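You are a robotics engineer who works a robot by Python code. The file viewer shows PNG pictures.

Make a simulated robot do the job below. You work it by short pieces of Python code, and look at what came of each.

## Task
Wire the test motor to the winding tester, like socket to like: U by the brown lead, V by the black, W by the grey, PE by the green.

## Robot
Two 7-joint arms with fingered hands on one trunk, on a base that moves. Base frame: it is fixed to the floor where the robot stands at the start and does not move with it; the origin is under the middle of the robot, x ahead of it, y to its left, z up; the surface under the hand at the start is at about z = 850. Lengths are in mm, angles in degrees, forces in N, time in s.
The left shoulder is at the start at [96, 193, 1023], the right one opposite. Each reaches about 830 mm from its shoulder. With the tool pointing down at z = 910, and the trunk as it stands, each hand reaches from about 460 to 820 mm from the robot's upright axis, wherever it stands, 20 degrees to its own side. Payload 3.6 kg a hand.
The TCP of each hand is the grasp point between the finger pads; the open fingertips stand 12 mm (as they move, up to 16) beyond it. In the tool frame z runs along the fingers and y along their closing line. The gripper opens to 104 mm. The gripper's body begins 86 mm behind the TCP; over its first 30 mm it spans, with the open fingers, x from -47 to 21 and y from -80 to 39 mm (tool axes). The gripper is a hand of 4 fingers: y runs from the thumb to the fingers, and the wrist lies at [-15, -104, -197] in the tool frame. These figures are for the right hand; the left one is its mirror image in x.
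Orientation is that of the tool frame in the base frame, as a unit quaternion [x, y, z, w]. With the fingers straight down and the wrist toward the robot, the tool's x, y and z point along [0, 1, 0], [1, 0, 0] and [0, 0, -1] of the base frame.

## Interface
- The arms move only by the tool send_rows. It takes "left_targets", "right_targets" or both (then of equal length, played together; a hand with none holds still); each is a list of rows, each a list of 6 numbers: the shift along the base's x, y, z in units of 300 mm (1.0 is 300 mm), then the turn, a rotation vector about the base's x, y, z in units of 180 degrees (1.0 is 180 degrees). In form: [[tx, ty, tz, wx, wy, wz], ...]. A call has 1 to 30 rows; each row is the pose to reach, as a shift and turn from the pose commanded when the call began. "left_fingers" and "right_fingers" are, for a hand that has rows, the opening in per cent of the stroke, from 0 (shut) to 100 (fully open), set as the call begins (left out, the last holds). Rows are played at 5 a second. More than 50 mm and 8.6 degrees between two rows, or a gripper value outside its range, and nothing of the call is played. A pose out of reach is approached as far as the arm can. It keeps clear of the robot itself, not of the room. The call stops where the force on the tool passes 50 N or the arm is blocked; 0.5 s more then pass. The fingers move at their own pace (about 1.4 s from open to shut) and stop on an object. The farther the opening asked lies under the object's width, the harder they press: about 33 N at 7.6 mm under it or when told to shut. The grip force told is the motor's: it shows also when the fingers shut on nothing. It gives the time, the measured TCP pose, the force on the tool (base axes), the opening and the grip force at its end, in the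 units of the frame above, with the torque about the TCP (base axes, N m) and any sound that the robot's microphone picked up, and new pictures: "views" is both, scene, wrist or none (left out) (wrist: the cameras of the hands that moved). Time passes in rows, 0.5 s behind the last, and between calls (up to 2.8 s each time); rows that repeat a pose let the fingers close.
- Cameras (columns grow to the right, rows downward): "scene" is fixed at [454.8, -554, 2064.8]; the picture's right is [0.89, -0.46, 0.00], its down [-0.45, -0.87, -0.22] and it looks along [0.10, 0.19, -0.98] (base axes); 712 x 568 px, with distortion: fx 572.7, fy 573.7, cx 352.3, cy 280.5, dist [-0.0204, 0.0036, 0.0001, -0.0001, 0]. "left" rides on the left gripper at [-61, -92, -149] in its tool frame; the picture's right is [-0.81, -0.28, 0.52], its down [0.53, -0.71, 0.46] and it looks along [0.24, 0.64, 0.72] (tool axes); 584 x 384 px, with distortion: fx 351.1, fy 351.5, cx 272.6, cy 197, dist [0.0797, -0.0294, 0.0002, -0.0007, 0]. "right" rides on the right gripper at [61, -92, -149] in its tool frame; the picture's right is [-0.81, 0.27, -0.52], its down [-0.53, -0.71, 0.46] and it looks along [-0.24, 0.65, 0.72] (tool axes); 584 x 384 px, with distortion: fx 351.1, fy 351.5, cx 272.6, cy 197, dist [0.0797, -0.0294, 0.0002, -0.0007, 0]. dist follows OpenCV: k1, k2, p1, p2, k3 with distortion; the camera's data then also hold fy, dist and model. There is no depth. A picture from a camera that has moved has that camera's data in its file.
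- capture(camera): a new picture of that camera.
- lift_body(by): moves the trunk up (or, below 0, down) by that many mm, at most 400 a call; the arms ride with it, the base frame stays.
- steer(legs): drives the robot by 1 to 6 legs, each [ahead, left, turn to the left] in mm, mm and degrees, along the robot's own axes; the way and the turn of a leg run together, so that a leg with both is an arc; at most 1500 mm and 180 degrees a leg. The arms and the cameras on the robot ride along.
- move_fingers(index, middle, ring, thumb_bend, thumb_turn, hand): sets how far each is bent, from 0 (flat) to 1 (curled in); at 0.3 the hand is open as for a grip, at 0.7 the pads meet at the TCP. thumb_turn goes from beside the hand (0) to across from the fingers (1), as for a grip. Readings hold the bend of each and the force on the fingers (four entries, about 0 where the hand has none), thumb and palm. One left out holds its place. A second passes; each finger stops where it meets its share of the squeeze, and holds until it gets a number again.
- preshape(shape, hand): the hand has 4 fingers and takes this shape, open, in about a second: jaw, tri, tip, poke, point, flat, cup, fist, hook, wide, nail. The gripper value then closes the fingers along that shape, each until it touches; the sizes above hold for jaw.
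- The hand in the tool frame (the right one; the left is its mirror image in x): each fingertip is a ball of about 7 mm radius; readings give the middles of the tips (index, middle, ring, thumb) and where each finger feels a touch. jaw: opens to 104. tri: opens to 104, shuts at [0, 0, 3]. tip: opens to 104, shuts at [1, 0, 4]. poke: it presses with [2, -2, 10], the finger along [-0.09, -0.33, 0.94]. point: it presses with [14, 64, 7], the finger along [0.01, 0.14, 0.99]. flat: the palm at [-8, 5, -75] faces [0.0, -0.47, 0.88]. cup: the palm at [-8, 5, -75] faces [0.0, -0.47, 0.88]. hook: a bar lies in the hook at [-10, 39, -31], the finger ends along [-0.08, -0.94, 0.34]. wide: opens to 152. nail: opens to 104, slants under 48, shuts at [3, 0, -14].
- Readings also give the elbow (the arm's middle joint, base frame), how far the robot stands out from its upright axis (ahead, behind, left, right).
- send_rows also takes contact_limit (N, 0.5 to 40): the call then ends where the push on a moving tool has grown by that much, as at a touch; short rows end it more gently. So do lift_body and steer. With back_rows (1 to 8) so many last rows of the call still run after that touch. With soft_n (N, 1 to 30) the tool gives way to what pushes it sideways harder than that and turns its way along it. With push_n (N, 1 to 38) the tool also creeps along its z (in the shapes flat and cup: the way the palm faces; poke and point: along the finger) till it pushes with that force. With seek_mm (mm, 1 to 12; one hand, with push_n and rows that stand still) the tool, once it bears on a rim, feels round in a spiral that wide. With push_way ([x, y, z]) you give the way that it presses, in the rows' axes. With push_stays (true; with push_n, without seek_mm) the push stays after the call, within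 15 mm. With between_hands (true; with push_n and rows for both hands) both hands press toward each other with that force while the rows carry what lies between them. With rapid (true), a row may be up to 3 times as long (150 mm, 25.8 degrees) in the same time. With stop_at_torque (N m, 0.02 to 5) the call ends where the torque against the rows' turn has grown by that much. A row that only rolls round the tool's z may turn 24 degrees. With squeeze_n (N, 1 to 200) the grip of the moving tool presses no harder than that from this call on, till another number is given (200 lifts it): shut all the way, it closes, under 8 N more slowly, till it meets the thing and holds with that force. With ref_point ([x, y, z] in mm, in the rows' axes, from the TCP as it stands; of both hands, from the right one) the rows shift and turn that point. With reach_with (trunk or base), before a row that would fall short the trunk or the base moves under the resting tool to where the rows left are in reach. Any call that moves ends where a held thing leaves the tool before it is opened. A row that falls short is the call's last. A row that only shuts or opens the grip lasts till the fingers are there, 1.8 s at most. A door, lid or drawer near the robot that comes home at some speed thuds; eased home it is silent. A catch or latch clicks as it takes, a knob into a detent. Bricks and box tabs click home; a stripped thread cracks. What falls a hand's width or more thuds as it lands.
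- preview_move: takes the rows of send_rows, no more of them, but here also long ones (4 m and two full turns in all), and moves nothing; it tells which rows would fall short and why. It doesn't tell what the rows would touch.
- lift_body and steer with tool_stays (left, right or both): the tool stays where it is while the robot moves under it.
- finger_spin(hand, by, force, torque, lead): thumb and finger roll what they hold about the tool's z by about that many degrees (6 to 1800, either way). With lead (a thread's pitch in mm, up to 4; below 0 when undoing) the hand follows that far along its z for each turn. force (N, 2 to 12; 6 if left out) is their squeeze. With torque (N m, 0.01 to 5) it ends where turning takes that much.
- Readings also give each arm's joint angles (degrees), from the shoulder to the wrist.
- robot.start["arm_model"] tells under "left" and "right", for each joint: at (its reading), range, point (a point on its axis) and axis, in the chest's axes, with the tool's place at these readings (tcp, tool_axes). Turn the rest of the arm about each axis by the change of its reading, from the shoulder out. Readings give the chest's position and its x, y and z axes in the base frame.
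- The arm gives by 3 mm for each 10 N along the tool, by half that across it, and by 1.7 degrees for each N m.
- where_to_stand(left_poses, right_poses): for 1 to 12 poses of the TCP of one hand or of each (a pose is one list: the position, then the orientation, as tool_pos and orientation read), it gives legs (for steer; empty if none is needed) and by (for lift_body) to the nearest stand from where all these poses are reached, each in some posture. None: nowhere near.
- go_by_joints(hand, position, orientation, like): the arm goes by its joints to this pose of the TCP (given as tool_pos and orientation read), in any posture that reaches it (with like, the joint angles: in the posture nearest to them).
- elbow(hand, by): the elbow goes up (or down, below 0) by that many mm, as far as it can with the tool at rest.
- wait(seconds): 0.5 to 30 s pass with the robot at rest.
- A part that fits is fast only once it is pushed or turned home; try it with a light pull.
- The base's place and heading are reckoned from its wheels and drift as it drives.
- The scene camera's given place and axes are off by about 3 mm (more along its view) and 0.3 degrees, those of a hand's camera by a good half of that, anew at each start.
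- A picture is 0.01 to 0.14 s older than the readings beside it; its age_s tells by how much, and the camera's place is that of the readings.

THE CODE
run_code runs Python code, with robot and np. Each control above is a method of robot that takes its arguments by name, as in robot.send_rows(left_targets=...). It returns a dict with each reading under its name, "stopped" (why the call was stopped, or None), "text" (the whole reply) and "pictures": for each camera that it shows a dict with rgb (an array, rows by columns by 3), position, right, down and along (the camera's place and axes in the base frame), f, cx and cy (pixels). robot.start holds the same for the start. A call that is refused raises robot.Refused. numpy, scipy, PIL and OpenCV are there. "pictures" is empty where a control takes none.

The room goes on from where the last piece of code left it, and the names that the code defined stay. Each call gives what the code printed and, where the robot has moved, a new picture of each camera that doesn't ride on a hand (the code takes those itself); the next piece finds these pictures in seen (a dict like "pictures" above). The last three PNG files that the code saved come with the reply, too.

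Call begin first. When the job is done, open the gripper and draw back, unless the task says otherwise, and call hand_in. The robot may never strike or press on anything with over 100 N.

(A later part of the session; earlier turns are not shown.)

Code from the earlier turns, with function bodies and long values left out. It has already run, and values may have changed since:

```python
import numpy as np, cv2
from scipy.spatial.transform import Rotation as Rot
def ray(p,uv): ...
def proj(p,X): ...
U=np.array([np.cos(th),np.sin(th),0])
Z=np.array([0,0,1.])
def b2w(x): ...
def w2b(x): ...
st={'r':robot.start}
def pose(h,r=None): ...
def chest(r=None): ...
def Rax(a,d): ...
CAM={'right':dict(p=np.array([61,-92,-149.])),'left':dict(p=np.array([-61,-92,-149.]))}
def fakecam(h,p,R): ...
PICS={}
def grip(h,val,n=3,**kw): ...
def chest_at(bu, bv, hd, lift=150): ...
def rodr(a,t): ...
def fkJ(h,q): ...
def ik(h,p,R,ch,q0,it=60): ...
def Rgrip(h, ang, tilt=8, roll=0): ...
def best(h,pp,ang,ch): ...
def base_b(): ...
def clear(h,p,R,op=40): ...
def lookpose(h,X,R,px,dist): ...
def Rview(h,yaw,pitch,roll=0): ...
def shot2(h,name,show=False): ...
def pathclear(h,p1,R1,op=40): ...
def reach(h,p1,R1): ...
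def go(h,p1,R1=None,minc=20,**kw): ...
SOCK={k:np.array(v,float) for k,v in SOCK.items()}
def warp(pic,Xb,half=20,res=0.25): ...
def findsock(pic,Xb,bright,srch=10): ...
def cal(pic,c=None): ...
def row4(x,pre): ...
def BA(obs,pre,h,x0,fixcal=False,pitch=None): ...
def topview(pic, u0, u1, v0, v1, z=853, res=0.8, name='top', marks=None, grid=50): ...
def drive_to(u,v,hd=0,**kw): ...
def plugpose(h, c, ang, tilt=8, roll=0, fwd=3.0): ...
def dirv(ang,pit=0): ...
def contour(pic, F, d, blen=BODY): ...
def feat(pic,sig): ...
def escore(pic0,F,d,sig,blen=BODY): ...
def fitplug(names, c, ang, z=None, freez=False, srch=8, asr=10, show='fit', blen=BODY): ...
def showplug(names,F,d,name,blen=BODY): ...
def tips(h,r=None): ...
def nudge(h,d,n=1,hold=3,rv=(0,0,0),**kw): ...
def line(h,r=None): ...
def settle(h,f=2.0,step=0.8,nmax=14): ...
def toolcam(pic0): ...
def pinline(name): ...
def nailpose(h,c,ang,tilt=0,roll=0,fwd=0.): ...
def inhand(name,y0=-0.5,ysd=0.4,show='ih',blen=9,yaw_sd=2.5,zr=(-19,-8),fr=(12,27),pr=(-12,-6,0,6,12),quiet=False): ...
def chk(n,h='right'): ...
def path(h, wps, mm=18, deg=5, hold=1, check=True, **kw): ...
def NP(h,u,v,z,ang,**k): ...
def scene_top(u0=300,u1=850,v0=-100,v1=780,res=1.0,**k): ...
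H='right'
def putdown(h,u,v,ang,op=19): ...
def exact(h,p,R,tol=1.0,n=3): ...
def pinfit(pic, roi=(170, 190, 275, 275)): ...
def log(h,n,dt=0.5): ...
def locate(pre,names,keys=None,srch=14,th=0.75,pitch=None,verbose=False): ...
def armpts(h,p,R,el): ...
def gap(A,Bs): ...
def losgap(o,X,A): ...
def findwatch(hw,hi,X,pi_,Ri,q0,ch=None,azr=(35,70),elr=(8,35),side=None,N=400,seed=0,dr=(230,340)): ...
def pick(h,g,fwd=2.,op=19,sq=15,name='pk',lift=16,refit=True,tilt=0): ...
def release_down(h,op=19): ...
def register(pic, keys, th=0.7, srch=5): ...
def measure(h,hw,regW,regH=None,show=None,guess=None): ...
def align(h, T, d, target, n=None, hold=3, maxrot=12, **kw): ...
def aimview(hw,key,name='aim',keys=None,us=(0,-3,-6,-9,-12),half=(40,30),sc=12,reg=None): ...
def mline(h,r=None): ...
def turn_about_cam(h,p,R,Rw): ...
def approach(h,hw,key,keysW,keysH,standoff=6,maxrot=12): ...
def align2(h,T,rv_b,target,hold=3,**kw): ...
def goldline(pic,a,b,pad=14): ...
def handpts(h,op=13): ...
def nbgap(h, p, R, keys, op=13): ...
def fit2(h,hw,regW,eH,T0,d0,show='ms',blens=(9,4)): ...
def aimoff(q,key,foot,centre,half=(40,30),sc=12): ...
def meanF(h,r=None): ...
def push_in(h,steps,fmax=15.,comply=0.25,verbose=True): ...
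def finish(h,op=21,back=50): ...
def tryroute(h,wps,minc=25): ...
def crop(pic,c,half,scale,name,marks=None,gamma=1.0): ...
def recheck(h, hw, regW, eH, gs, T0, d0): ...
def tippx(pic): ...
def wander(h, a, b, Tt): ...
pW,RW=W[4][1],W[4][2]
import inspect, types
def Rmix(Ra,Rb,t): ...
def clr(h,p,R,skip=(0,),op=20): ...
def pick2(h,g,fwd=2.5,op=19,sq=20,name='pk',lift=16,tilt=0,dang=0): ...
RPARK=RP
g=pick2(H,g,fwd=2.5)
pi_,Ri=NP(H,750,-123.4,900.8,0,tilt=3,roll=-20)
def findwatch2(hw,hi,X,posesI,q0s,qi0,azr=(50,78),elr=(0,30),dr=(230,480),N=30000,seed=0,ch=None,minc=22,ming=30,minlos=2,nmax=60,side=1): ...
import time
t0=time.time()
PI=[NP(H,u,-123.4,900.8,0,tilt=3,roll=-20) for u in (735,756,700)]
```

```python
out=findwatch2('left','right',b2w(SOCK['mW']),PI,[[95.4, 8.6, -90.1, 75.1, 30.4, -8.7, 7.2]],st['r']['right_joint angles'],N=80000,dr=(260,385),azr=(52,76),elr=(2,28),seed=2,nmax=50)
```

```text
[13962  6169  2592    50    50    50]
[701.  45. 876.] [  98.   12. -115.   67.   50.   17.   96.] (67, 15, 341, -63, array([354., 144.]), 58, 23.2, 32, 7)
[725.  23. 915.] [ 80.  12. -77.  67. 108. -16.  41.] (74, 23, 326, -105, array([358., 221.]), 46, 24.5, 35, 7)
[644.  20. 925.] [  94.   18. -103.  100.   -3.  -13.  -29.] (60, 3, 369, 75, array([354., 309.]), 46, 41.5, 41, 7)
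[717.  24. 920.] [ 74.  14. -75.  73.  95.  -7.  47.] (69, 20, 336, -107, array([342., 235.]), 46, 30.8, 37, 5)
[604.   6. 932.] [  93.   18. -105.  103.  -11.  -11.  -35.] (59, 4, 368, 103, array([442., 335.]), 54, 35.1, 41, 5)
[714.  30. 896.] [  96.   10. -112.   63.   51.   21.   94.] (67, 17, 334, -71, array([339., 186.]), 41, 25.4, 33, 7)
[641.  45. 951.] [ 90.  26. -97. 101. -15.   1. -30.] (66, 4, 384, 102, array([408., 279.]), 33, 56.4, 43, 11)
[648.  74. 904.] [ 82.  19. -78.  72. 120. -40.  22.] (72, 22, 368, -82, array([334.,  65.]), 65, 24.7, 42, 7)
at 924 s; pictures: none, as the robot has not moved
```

```python
def routecheck(h,wps,n=6,verbose=True):
    o='right' if h=='left' else 'left'; A=armpts(o,*pose(o),np.array(st['r'][o+'_elbow']))
    qq=st['r'][h+'_joint angles']; pa,Ra=pose(h); worst=[1e9,1e9,1e9,0]
    for pb,Rb in wps:
        row=[]
        for t in np.linspace(0,1,n+1)[1:]:
            p=pa+(pb-pa)*t; R=Rmix(Ra,Rb,t); qq,e,mg,el=ik(h,p,R,chest(),qq,it=25)
            row.append((gap(armpts(h,p,R,el),A),clear(h,p,R)[0],mg,-e))
        row=np.array(row).min(0); pa,Ra=pb,Rb
        if verbose: print(w2b(pb).round(),'gap,clear,margin,-err',row.round(),qq.round())
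    return
pW3,RW3=out[2][1],out[2][2]
print(w2b(RW3[:,0]),w2b(RW3[:,1]),w2b(RW3[:,2]),[w2b(pW3+RW3@a).round() for a,b in handpts('left')[-6:]])
rt3=[(b2w([620,300,1060]),Rmix(pose('left')[1],RW3,0.6)),(b2w([620,170,960]),RW3),(b2w([635,80,930]),RW3),(pW3,RW3)]
routecheck('left',rt3)
```

```text
[-0.1  -0.36  0.93] [-0.61 -0.71 -0.34] [ 0.79 -0.6  -0.15] [array([605., 103., 953.]), array([570.,  83., 954.]), array([564., 135., 974.]), array([ 551.,  207., 1004.]), array([587., 207., 924.]), array([577., 214., 961.])]
[ 620.  300. 1060.] gap,clear,margin,-err [179. 148.   0.  -6.] [ 87.  72. -77. 144.  14. -27.   2.]
[620. 170. 960.] gap,clear,margin,-err [109.  77.   3.  -0.] [  98.   48. -105.  121.    9.   -5.  -43.]
[635.  80. 930.] gap,clear,margin,-err [65. 47. 24. -0.] [ 89.  30. -98. 109.  15. -12. -52.]
[644.  20. 925.] gap,clear,margin,-err [44. 42. 36. -0.] [ 86.  20. -94. 100.  23. -14. -61.]
at 924 s; pictures: none, as the robot has not moved
```

```python
rt3=[(b2w([700,290,1110]),Rmix(pose('left')[1],RW3,0.5)),(b2w([670,160,1000]),RW3),(b2w([645,90,935]),RW3),(pW3,RW3)]
routecheck('left',rt3)
```

```text
[ 700.  290. 1110.] gap,clear,margin,-err [170. 110.  11.  -0.] [ 99.  60. -73. 131.  34. -38.   2.]
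[ 670.  160. 1000.] gap,clear,margin,-err [67. 85. 14. -0.] [ 111.   42. -110.  114.   29.    0.  -52.]
[645.  90. 935.] gap,clear,margin,-err [59. 52. 30. -0.] [ 90.  32. -96. 109.  26. -10. -63.]
[644.  20. 925.] gap,clear,margin,-err [44. 42. 37. -0.] [ 83.  20. -91. 100.  30. -16. -70.]
at 924 s; pictures: none, as the robot has not moved
```

```python
ok=tryroute('left',rt3); print(ok, st['r']['left_joint angles'], w2b(st['r']['left_elbow']), w2b(st['r']['left_ft_force']))
r=path(H,[NP(H,705,-123.4,902,0,tilt=3,roll=-20)],hold=3,mm=8,contact_limit=3); line(H)
pw=shot2('left','wW',True)
m=approach(H,'left','mW',['mPE','mW'],['mPE','mW'])
```

```text
True [93.3, 18.5, -102.9, 100.0, -3.6, -13.0, -28.0] [ 507.57  478.85 1090.  ] [-0.36  0.35  0.7 ]
p [ 703.74 -129.2   890.8 ] F [-0.21 -0.21  0.  ] w 7.4 g 19.5 ff [18.5, 0.0, 0.0, 0.0, 17.8, 0.0] 
  reg left [('mPE', 0.96), ('mW', 0.95)] [-1.34 -0.06  0.05  0.03 -0.13  0.03] 2.2
  reg right [('mPE', 0.88), ('mW', 0.83)] [ 2.73 -0.92 -5.37  0.08  0.09  0.04] 12.3
  tip [ 735.19 -143.8   901.99] yaw -78.5 pitch -2.7 in tool [32.1  16.84 -4.02] [0.2  0.9  0.39] sin 0.89 w tip res [-11.41 -11.64]
  off [-37.72 -20.43   1.2 ]
at 935 s; pictures: scene, wW.png, ms.png
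```

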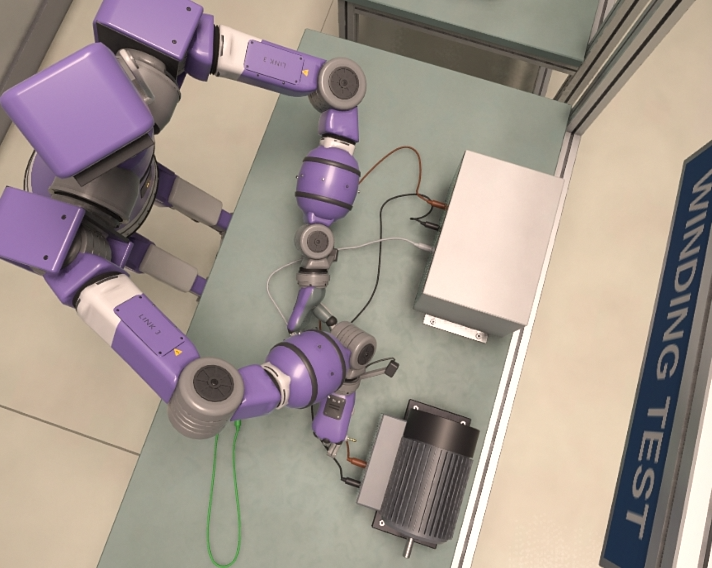

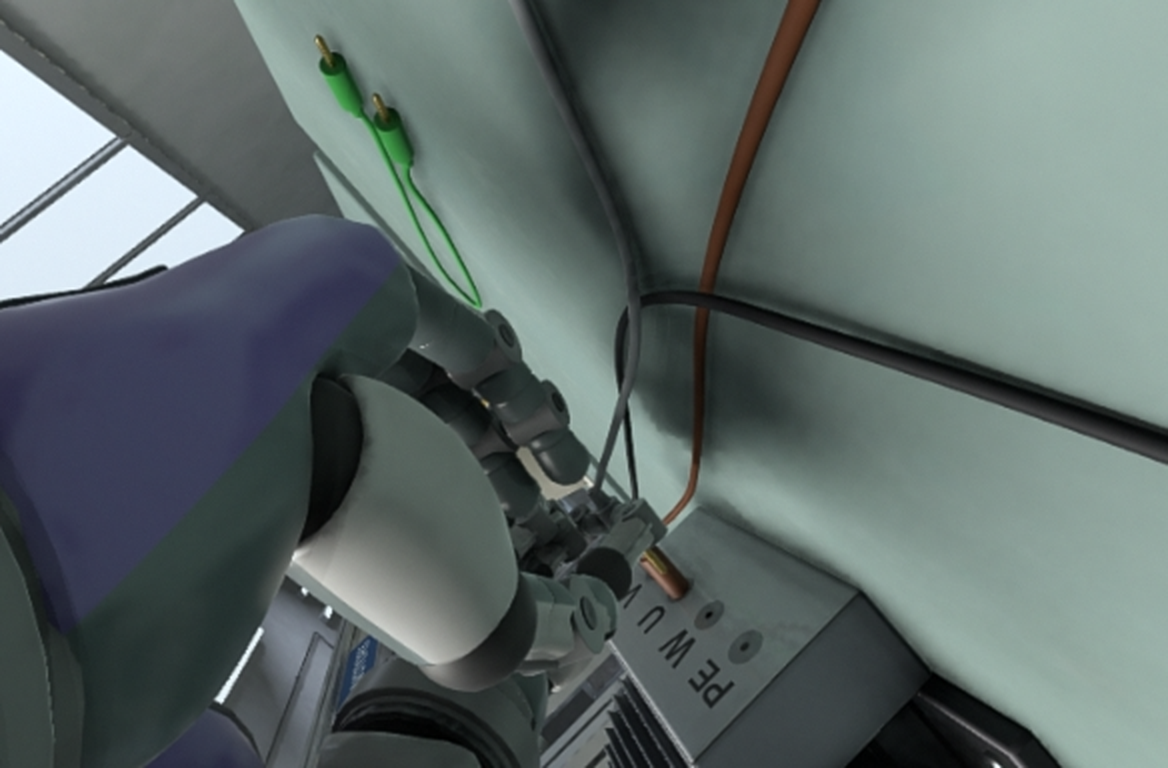

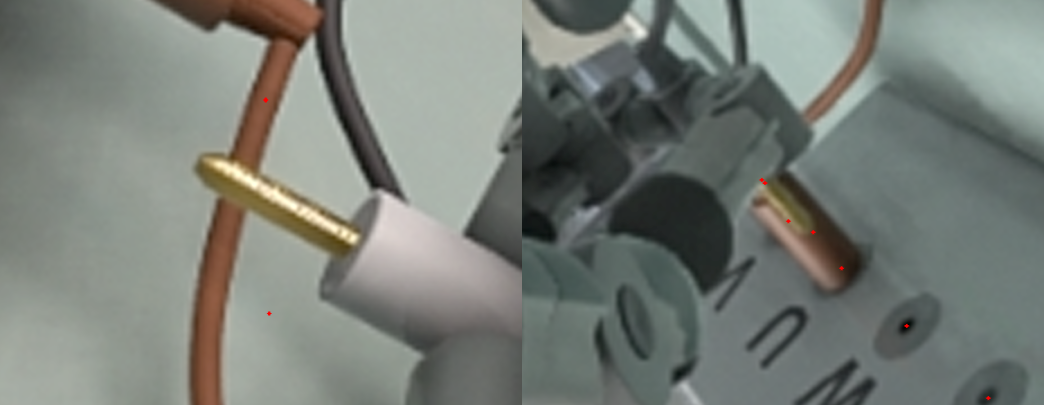

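```python
regW,eH,_,_,_=m
p,R=pose(H); T0=p+R@np.array([38,-1,-13.]); d0=R[:,0]
T2,d2=fit2(H,'left',regW,np.zeros(6),T0,d0,blens=(9,2))
print(R.T@(T2-p),R.T@d2)
T3,d3=fit2(H,'left',regW,eH,T0,d0,blens=(9,2),show='ms2')
print(R.T@(T3-p),R.T@d3)
qh=cal(PICS['wH']); crop(qh,proj(qh,b2w(SOCK['mW']+[-10,10,0]))[0],(80,60),6,'own',proj(qh,[b2w(SOCK[k]) for k in ('mPE','mW','mU')]),0.8);
```

```text
6.846 [ 741.6  -123.54  902.46   -9.77   -7.67]
   6.818 [ 742.1  -122.82  903.26   -0.94   -0.13]
   6.818 [ 742.1  -122.82  903.26   -0.95   -0.13]
   6.818 [ 742.1  -122.83  903.26   -0.98   -0.11]
[ 38.46  -2.14 -11.15] [0.97 0.09 0.23]
   6.862 [ 740.53 -123.08  904.95  -17.23  -12.92]
   6.724 [ 740.47 -121.38  906.24   -9.07   -6.89]
   6.466 [ 740.4  -124.83  903.58   -2.75   -2.62]
   6.465 [ 740.41 -124.81  903.59   -2.7    -2.6 ]
[ 37.51  -1.69 -13.69] [0.92 0.17 0.35]
at 935 s; pictures: ms.png, ms2.png, own.png
```

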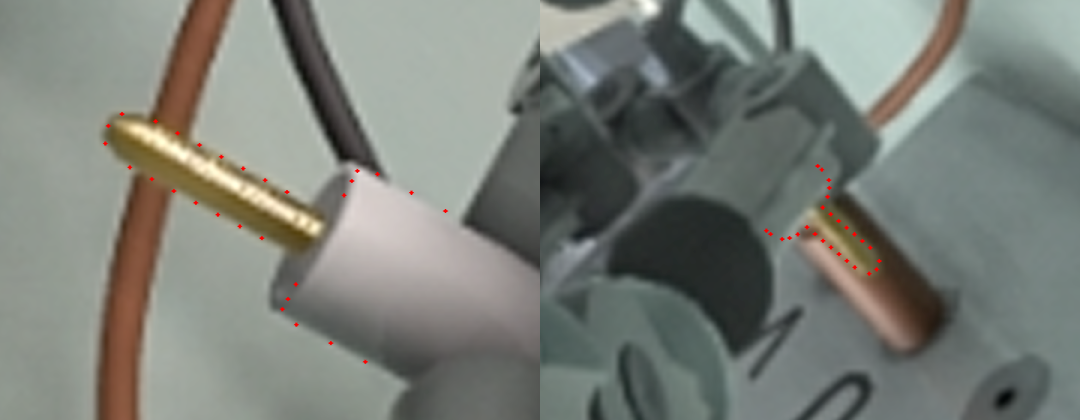

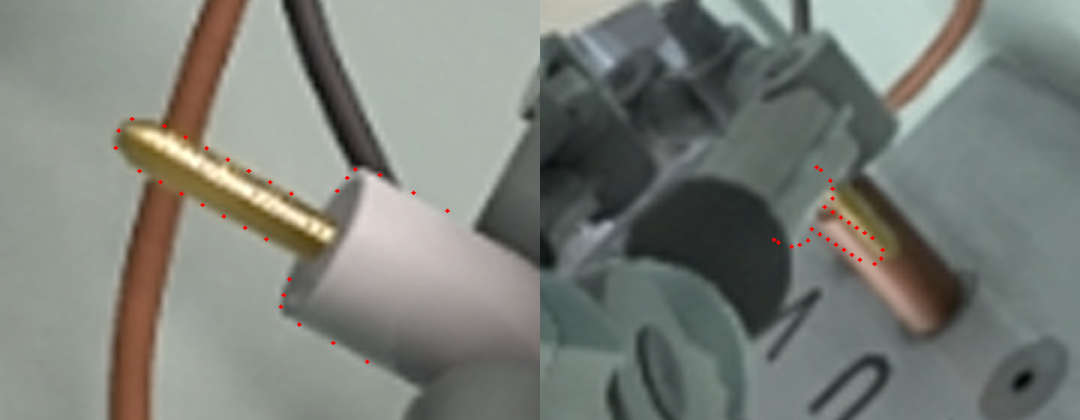

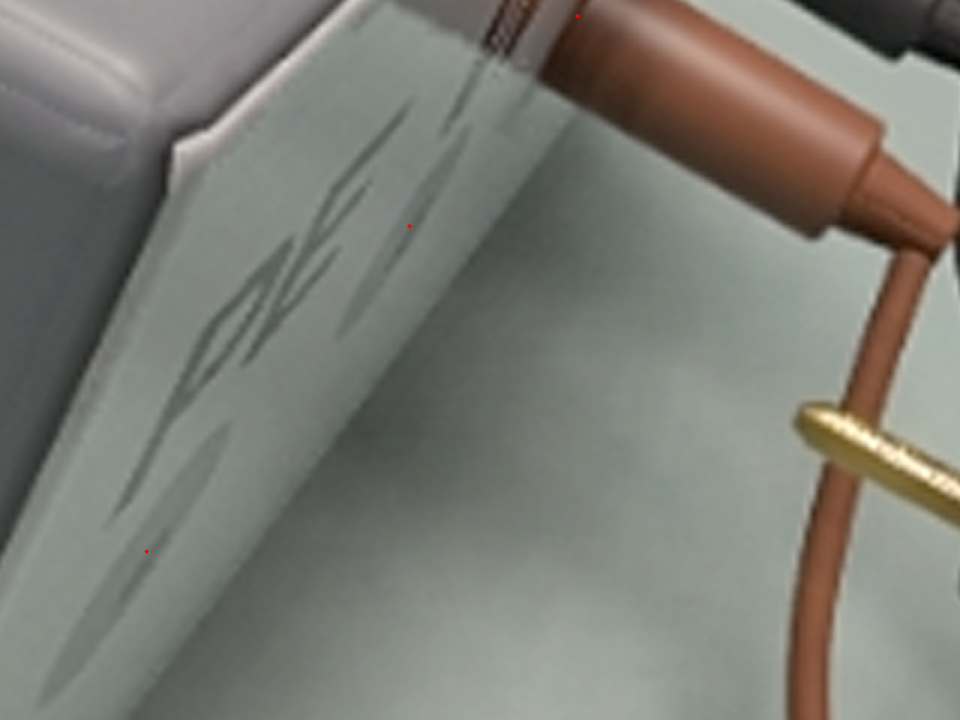

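```python
Tg=b2w([742.1,-122.8,903.3])
r=align2(H,Tg,[0,0,0],SOCK['mW']-[14,0,0],contact_limit=3); line(H); print(st['r'].get('right_touch'))
q=aimview('left','mW',keys=['mPE','mW'],us=(0,-4,-8,-12,-16,-20))
p,R=pose(H); T0=p+R@np.array([38.5,-2,-11.])
T2,d2=fit2(H,'left',q,np.zeros(6),T0,U,blens=(9,2)); print(R.T@(T2-p))
```

```text
p [ 719.37 -130.41  887.3 ] F [-0.56 -0.29  0.3 ] w 7.4 g 20.3 ff [18.5, 0.1, 0.0, 0.0, 17.8, 0.1] 
[[3.2, 4.4, -13.5], None, None, [2.9, -6.0, -14.6]]
  reg left [('mPE', 0.94), ('mW', 0.92)] [-1.24 -0.14  0.08  0.02 -0.17  0.02] 2.7
   6.578 [ 757.01 -126.47  899.54  -21.17  -16.15]
   6.493 [ 757.63 -124.93  900.83   -0.73   -0.65]
   6.493 [ 757.65 -124.93  900.82   -0.75   -0.73]
   6.372 [ 758.1  -125.35  900.42   -6.32   -5.22]
[ 38.19  -0.25 -11.09]
at 937 s; pictures: scene, aim.png, ms.png
```

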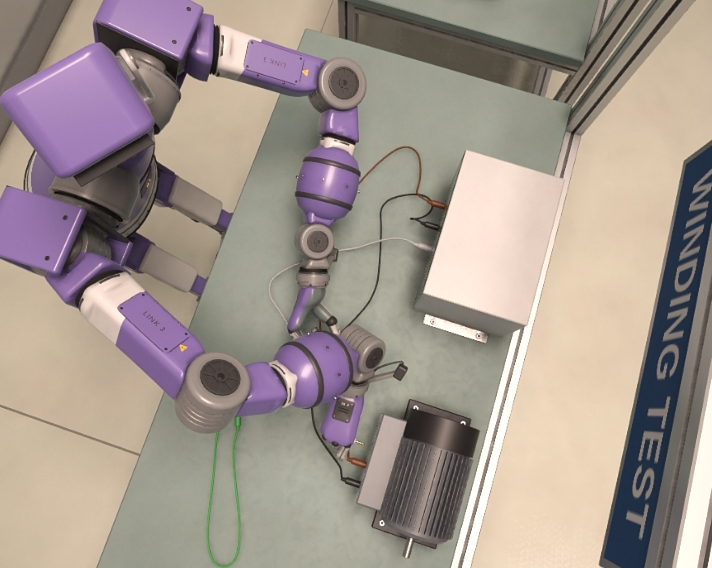

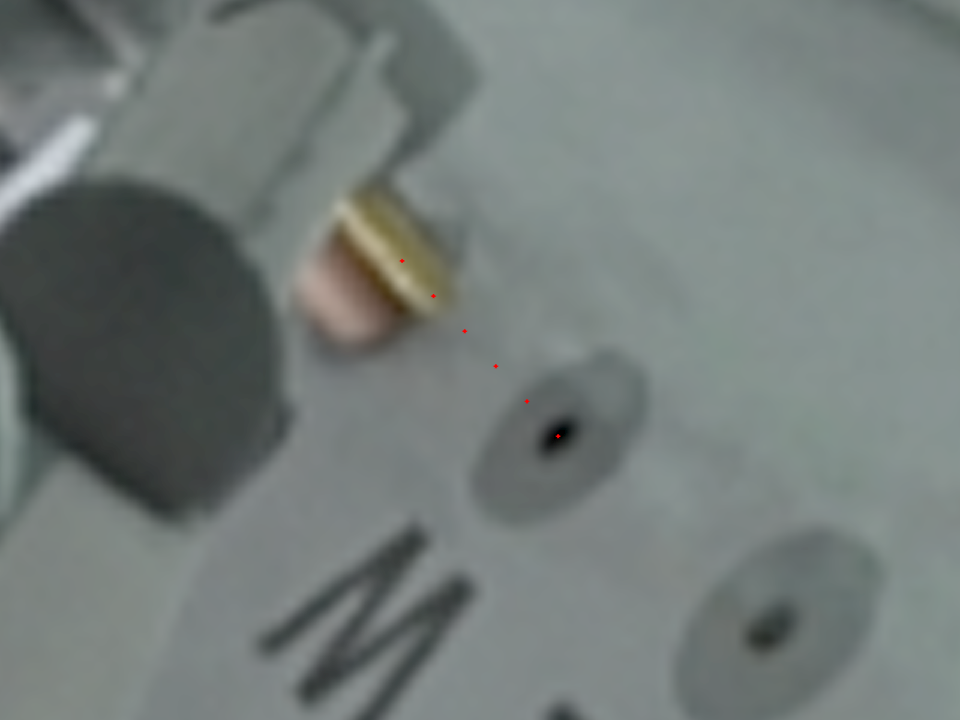

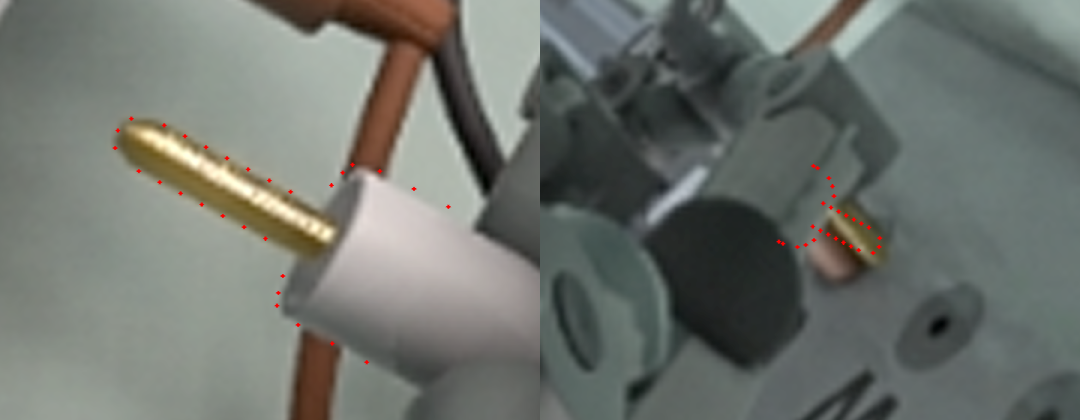

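```python
r=nudge(H,[10,0.4,0],n=3,contact_limit=3); line(H); print(st['r'].get('right_touch'))
q=aimview('left','mW',keys=['mPE','mW'],us=(0,-4,-8),half=(30,22),sc=16)
```

```text
p [ 731.81 -128.89  887.2 ] F [-0.85  0.42  0.5 ] w 7.3 g 19.9 ff [17.8, 0.0, 0.0, 0.0, 17.0, 0.1] 
[[2.6, 4.5, -12.1], None, None, [3.9, -7.1, -14.1]]
  reg left [('mPE', 0.93), ('mW', 0.9)] [-1.27 -0.04  0.    0.03 -0.14  0.03] 2.5
at 938 s; pictures: scene, aim.png
```

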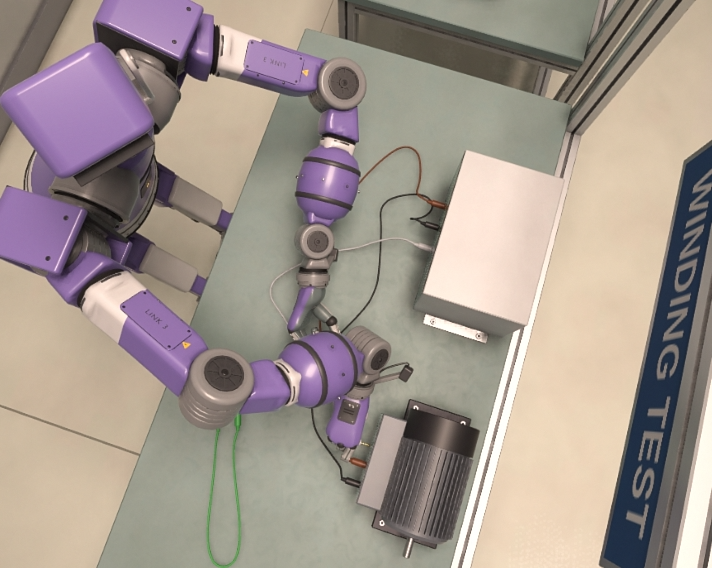

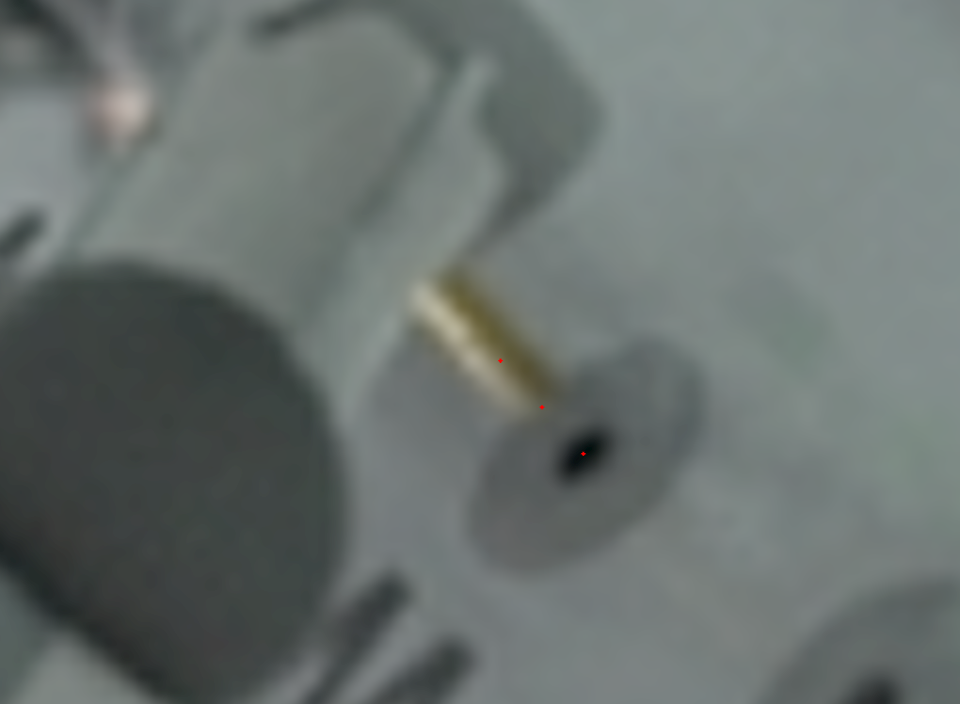

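```python
s=push_in(H,[[1.5,0,0]]*6,fmax=2.5)
q=aimview('left','mW',us=(0,-4,-8),half=(30,22),sc=16,reg=q)
```

```text
[1.5 0.  0. ] p [ 732.23 -128.46  887.3 ] F [0.09 0.16 0.11] T [ 0.02 -0.04 -0.03] w 7.1 g 19.8 
[3. 0. 0.] p [ 732.46 -130.51  888.5 ] F [-0.12  0.19 -0.23] T [0.01 0.01 0.02] w 7.2 g 19.8 
[4.5 0.  0. ] p [ 732.86 -128.67  887.6 ] F [-2.9  -0.23 -0.1 ] T [ 0.   -0.06 -0.01] w 7.2 g 19.9
at 941 s; pictures: scene, aim.png
```

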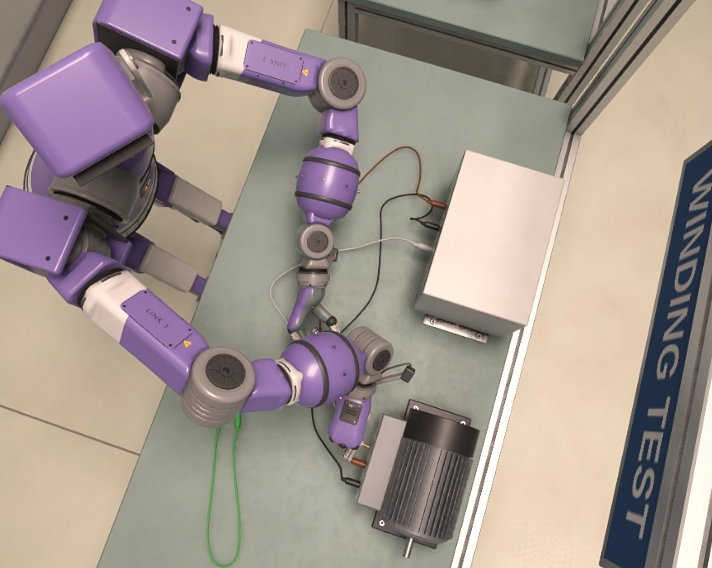

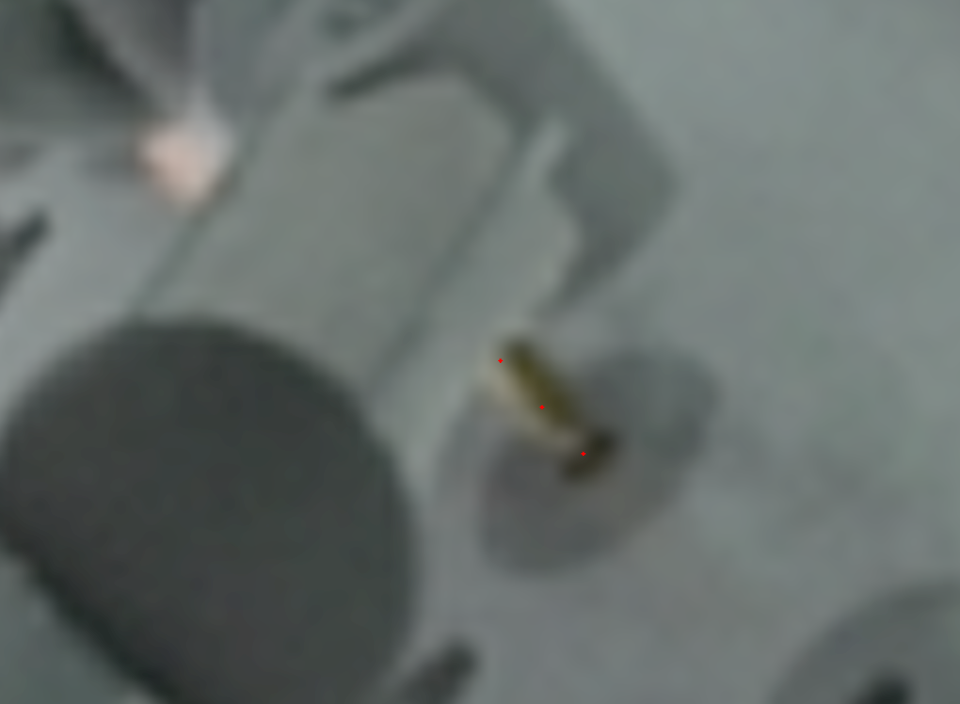

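```python
print(aimoff(q,'mW',(576,445),(588,458),half=(30,22),sc=16))
r=nudge(H,[-3,0,0],hold=1); r=nudge(H,[0,1.6,0],hold=2); line(H)
s=push_in(H,[[1.5,0,0]]*5,fmax=2.5)
q=aimview('left','mW',us=(0,-4,-8),half=(30,22),sc=16,reg=q)
```

```text
[ 0.   -1.99 -0.11]
p [ 733.36 -128.31  886.6 ] F [ 0.29 -0.56 -0.3 ] w 7.3 g 20.3 ff [18.9, 0.1, 0.0, 0.0, 18.1, 0.0] 
[1.5 0.  0. ] p [ 733.99 -128.09  887.5 ] F [-0.22 -0.15 -0.18] T [ 0.01 -0.01  0.02] w 7.3 g 20.2 
[3. 0. 0.] p [ 735.9  -128.15  886.  ] F [-2.45 -0.04  0.27] T [-0.01 -0.04  0.05] w 7.3 g 19.5 
[4.5 0.  0. ] p [ 737.58 -125.73  886.1 ] F [0.17 0.45 0.01] T [-0.01 -0.01  0.  ] w 7.4 g 20.4 
[6. 0. 0.] p [ 738.65 -127.34  887.3 ] F [-0.34  0.36 -0.15] T [ 0.   -0.03  0.05] w 7.4 g 19.7 
[7.5 0.  0. ] p [ 738.66 -128.05  887.7 ] F [-1.37  0.72  0.01] T [-0.    0.01  0.03] w 7.8 g 19.8
at 946 s; pictures: scene, aim.png
```

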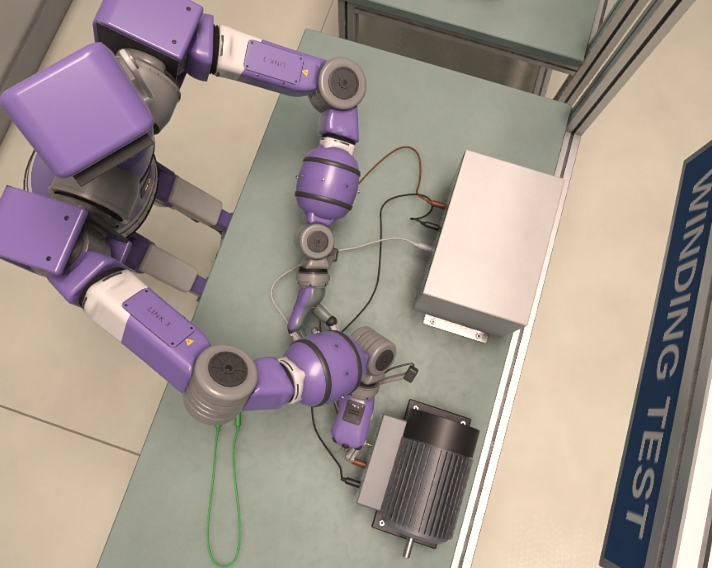

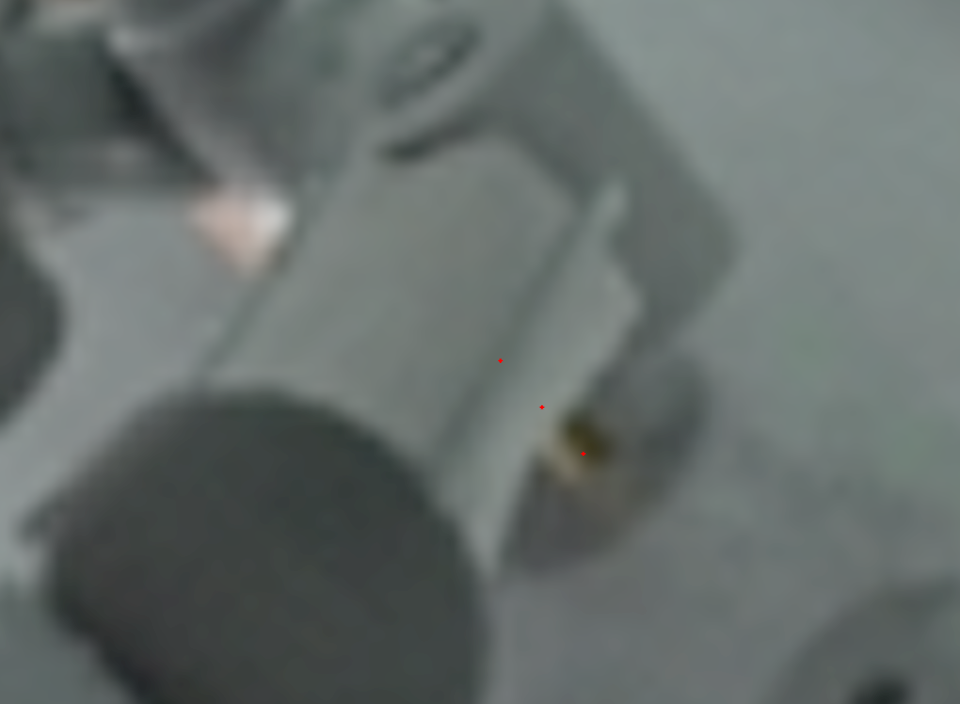

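```python
s=push_in(H,[[2,0.5,0]]+[[2,0,0]]*5+[[1.3,0,0]]*10,fmax=16); print(s); line(H); print(st['r'].get('right_touch'))
pw=shot2('left','w1',True); ph=shot2(H,'h1',True)
```

```text
[2.  0.5 0. ] p [ 740.7  -127.11  887.4 ] F [-2.81 -0.93  0.13] T [ 0.04 -0.06 -0.02] w 7.2 g 20.3 
[4.  0.5 0. ] p [ 742.76 -127.59  886.9 ] F [-3.42 -1.3   0.47] T [ 0.03 -0.06 -0.01] w 7.4 g 20.1 
[6.   0.18 0.  ] p [ 746.08 -128.2   886.8 ] F [-2.89 -0.72 -0.26] T [-0.02 -0.05 -0.04] w 7.4 g 20.0 
[8.   0.18 0.  ] p [ 746.72 -128.55  887.9 ] F [-3.77 -0.87  0.72] T [ 0.02 -0.1  -0.01] w 7.4 g 20.0 
[10.    0.18  0.  ] p [ 747.7  -127.12  887.  ] F [-6.65 -0.42  1.12] T [ 0.02 -0.08  0.04] w 7.3 g 20.0 
[12.    0.18  0.28] p [ 749.2  -128.17  888.  ] F [-8.58  0.16  1.43] T [ 0.02 -0.11  0.07] w 7.3 g 19.5 
[13.3   0.18  0.64] p [ 749.62 -128.31  886.7 ] F [-9.77 -0.48  0.43] T [ 0.02 -0.16  0.02] w 7.3 g 20.0 
[14.6   0.18  0.64] p [ 750.4  -128.09  887.5 ] F [-10.93  -1.43   1.03] T [ 0.04 -0.11  0.04] w 7.3 g 20.4 
[15.9  -0.18  0.9 ] p [ 753.16 -128.28  887.  ] F [-9.54 -0.71  0.38] T [ 0.02 -0.18  0.  ] w 7.3 g 19.4 
[17.2  -0.18  0.9 ] p [ 753.88 -129.69  888.5 ] F [-9.22 -0.32  0.51] T [-0.01 -0.13  0.03] w 7.1 g 20.0 snap
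True
p [ 753.88 -129.69  888.5 ] F [-8.55 -0.29 -0.3 ] w 7.1 g 20.0 ff [18.6, 0.0, 0.0, 0.0, 18.0, 0.0] 
[[3.5, 4.8, -13.0], None, None, [2.5, -7.0, -14.9]]
at 954 s; pictures: scene, w1.png, h1.png
```

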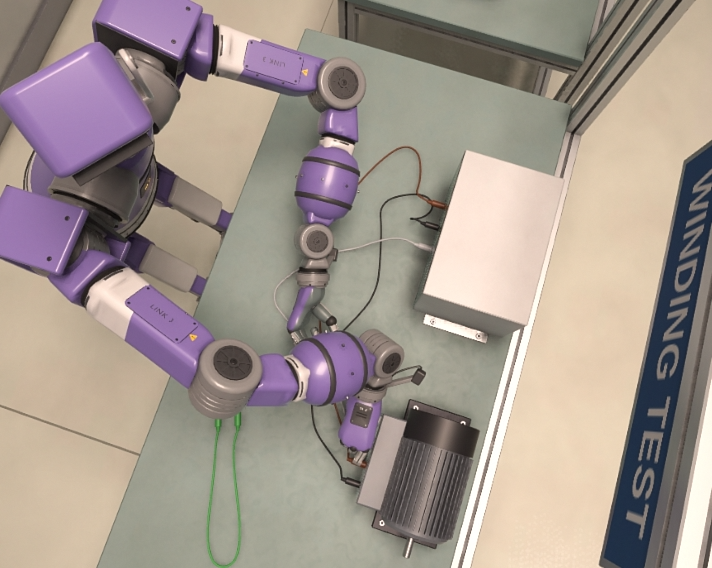

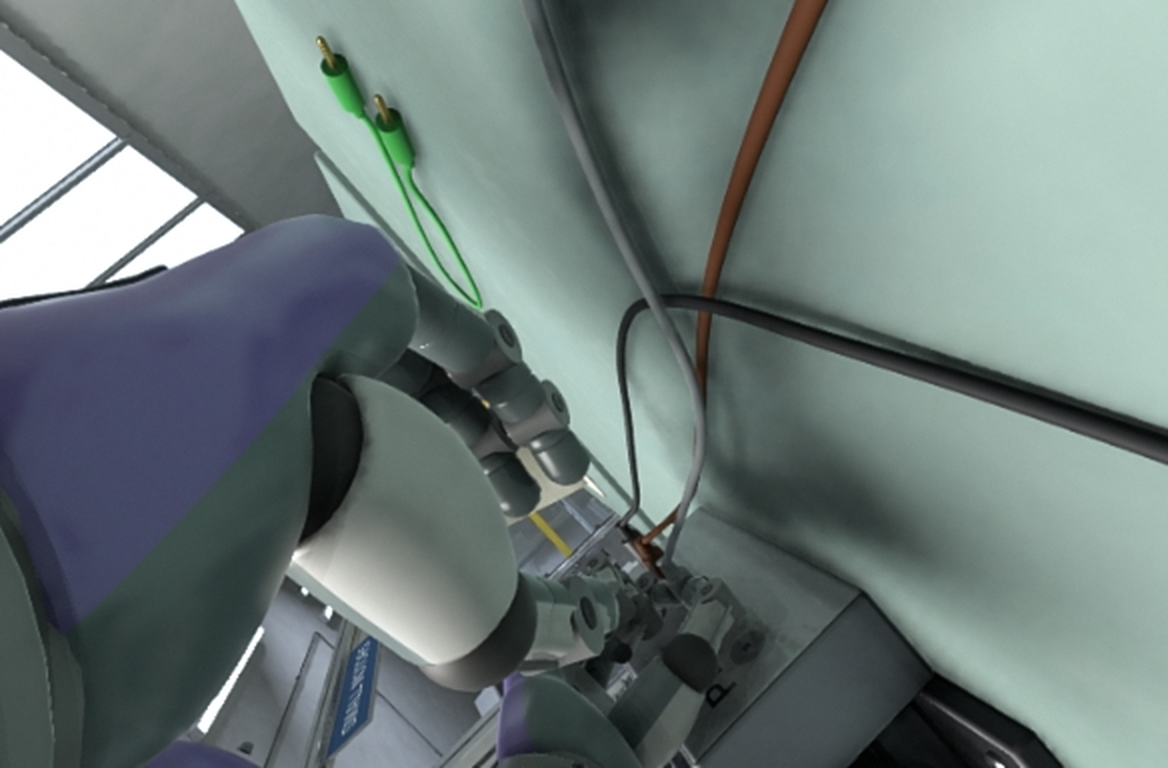

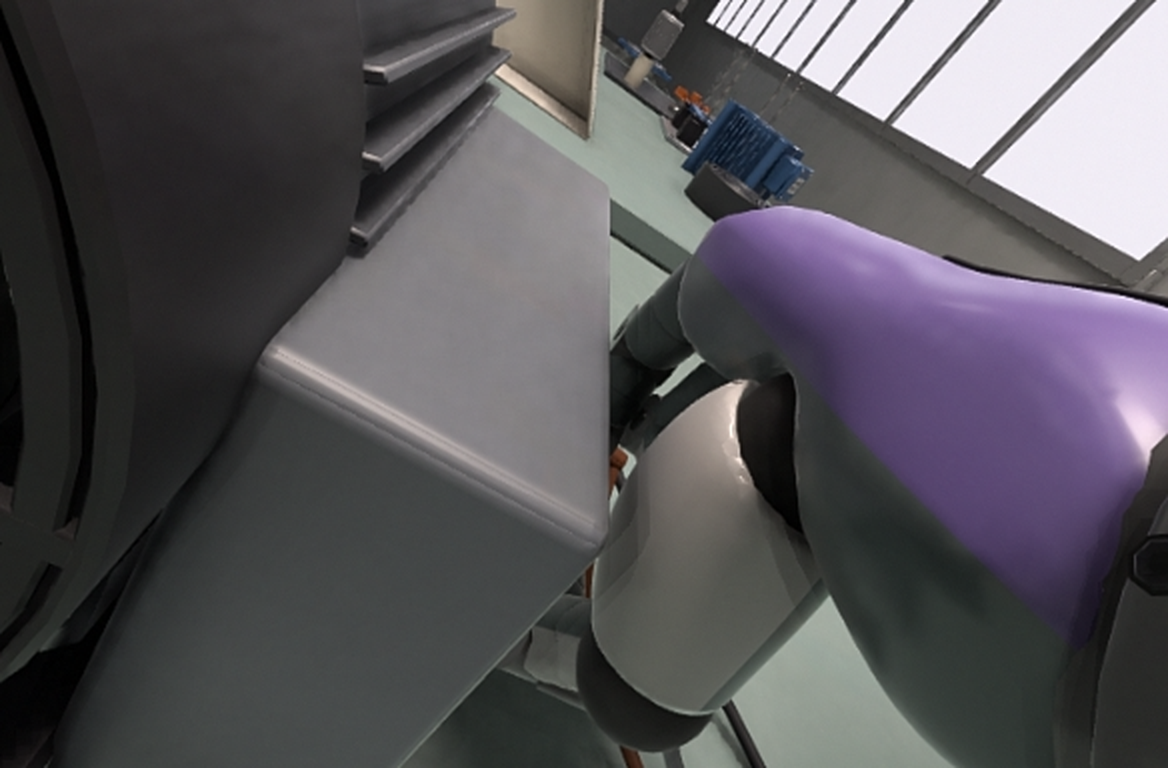

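```python
finish(H)
pw=shot2('left','w1',True); ph=shot2(H,'h1',True)
```

```text
seated 754.4 [-14.14   0.12   0.65]
pull 752.2 [ 3.23 -1.12  0.16] None
again 752.9 [-7.09 -0.03  1.14]
p [ 752.65 -127.5   888.3 ] F [0.34 1.21 1.  ] w 22.4 g 0.1 ff [0.1, 0.0, 0.1, 0.1, 0.1, 0.0] 
p [ 743.95 -118.95  910.2 ] F [ 0.7   0.57 -0.1 ] w 22.4 g 0.0 ff [0.0, 0.1, 0.0, 0.0, 0.1, 0.1]
at 966 s; pictures: scene, w1.png, h1.png
```

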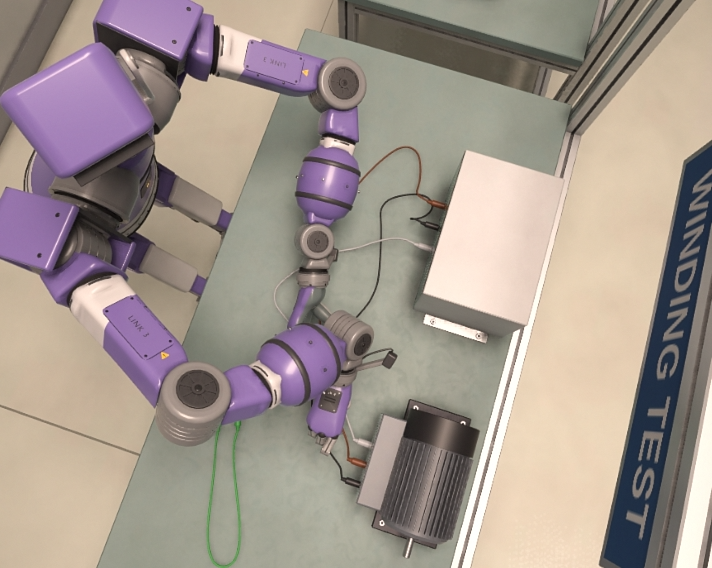

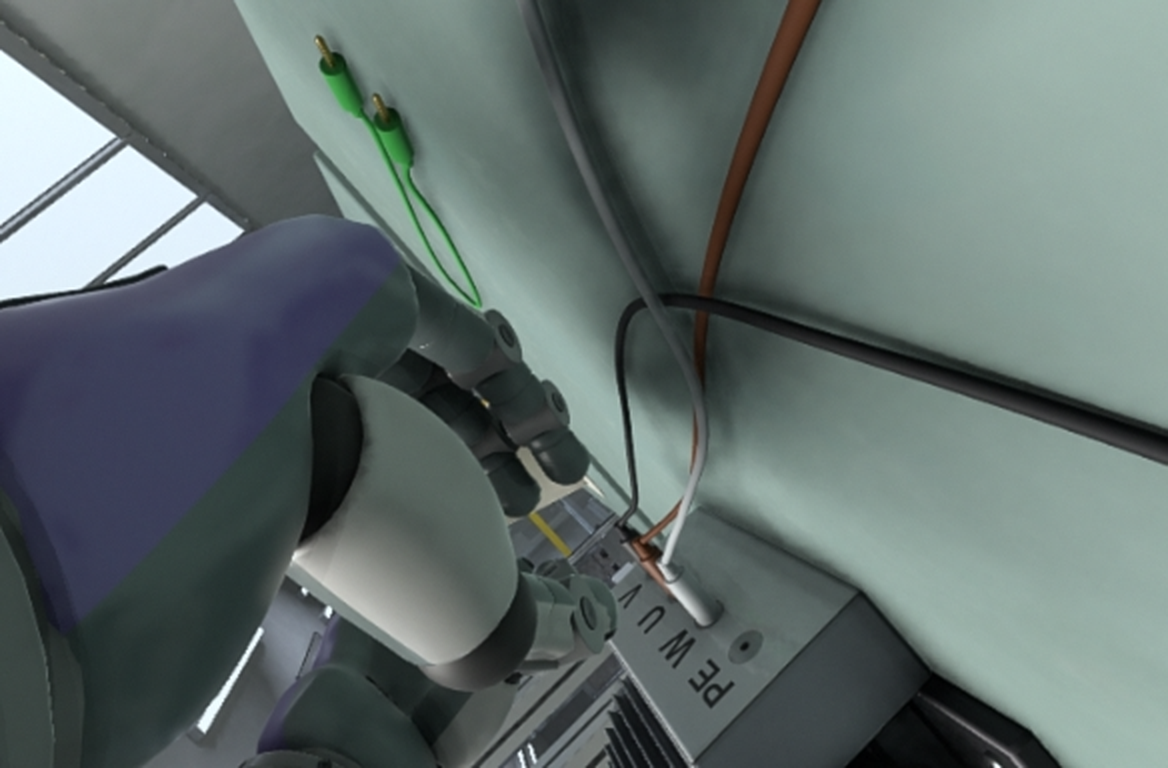

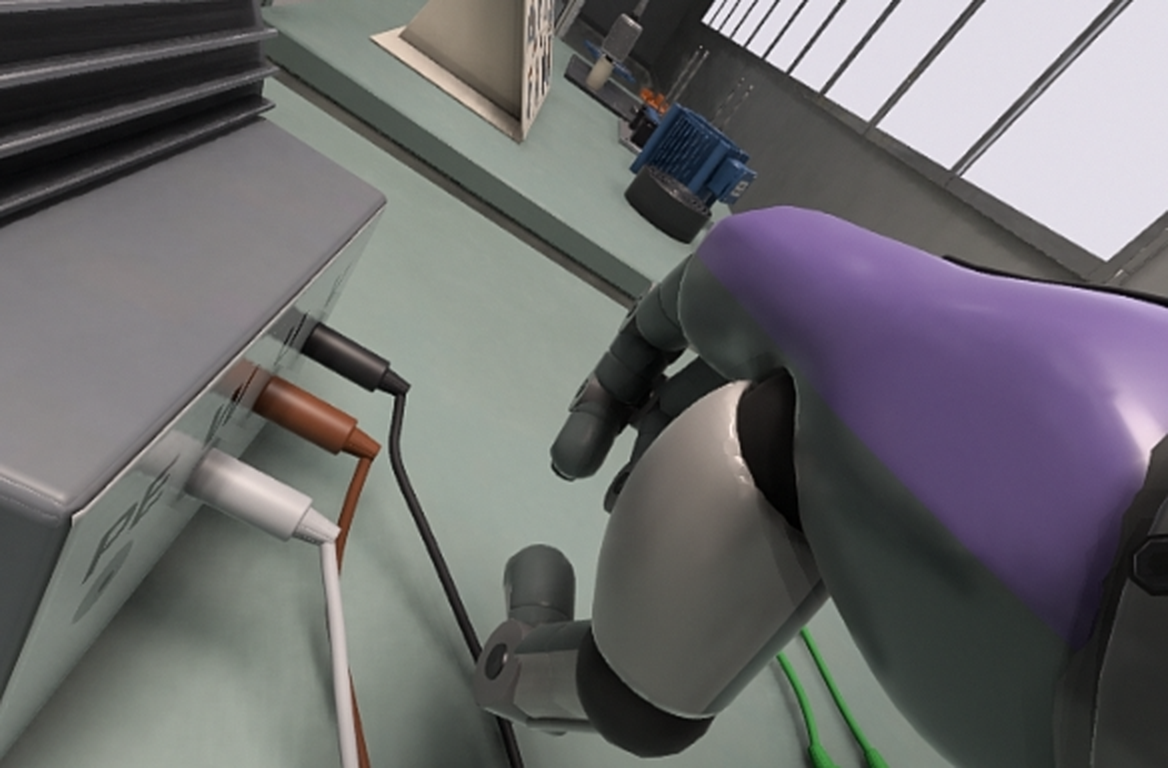

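```python
rt=[(b2w([645,90,935]),RW3),(b2w([670,160,1000]),RW3),(b2w([700,290,1110]),Rmix(Rmix(RW,RPARK,0.7),RW3,0.5)),(b2w([680,450,1160]),Rmix(RW,RPARK,0.7))]
routecheck('left',rt); ok=tryroute('left',rt); print(ok)
q0=st['r']['right_joint angles']
for (u,v,z,a) in [(640,-140,975,0),(560,-180,960,45),(500,-200,940,80),(472,-196,900,112),(460,-168,857,112),(440,-60,900,90),(430,50,857,60)]:
    p,R=NP(H,u,v,z,a); qq,e,mg,el=ik(H,p,R,chest(),q0); q0=qq
    print((u,v,z,a),qq.round(),round(e,1),round(mg),w2b(el).round())
scene_top(300,850,-480,400)
```

```text
[645.  90. 935.] gap,clear,margin,-err [82. 44. 36. -0.] [  93.   31. -101.  108.    6.   -9.  -40.]
[ 670.  160. 1000.] gap,clear,margin,-err [84. 63. 30. -0.] [ 111.   42. -110.  114.   18.    0.  -42.]
[ 700.  290. 1110.] gap,clear,margin,-err [81. 85. 13. -0.] [ 90.  58. -63. 131.  37. -41.  -5.]
[ 680.  450. 1160.] gap,clear,margin,-err [175. 121.  11.  -0.] [103.  69. -52. 123.  68. -75.  35.]
True
(640, -140, 975, 0) [ 130.   57. -118.  108. -111.  101.  -40.] 0.0 14 [ 419. -224. 1243.]
(560, -180, 960, 45) [ 101.   92.  -91.  134. -137.   80.  -85.] 0.0 10 [ 247. -289. 1202.]
(500, -200, 940, 80) [  86.  113.  -88.  134. -133.   37. -124.] 0.0 10 [ 146. -275. 1253.]
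(472, -196, 900, 112) [  34.  117.  -63.  123. -134.   -5. -142.] 0.0 21 [ 224. -266. 1327.]
(460, -168, 857, 112) [  61.  108.  -87.  125. -140.    6. -146.] 0.0 19 [ 192. -283. 1262.]
(440, -60, 900, 90) [ 111.  110. -129.  144. -164.   53. -111.] 99.9 0 [ 145. -278. 1194.]
(430, 50, 857, 60) [ 107.   32. -142.  144. -156.  109.  -18.] 58.1 0 [ 498. -127. 1149.]
at 974 s; pictures: scene, top.png
```

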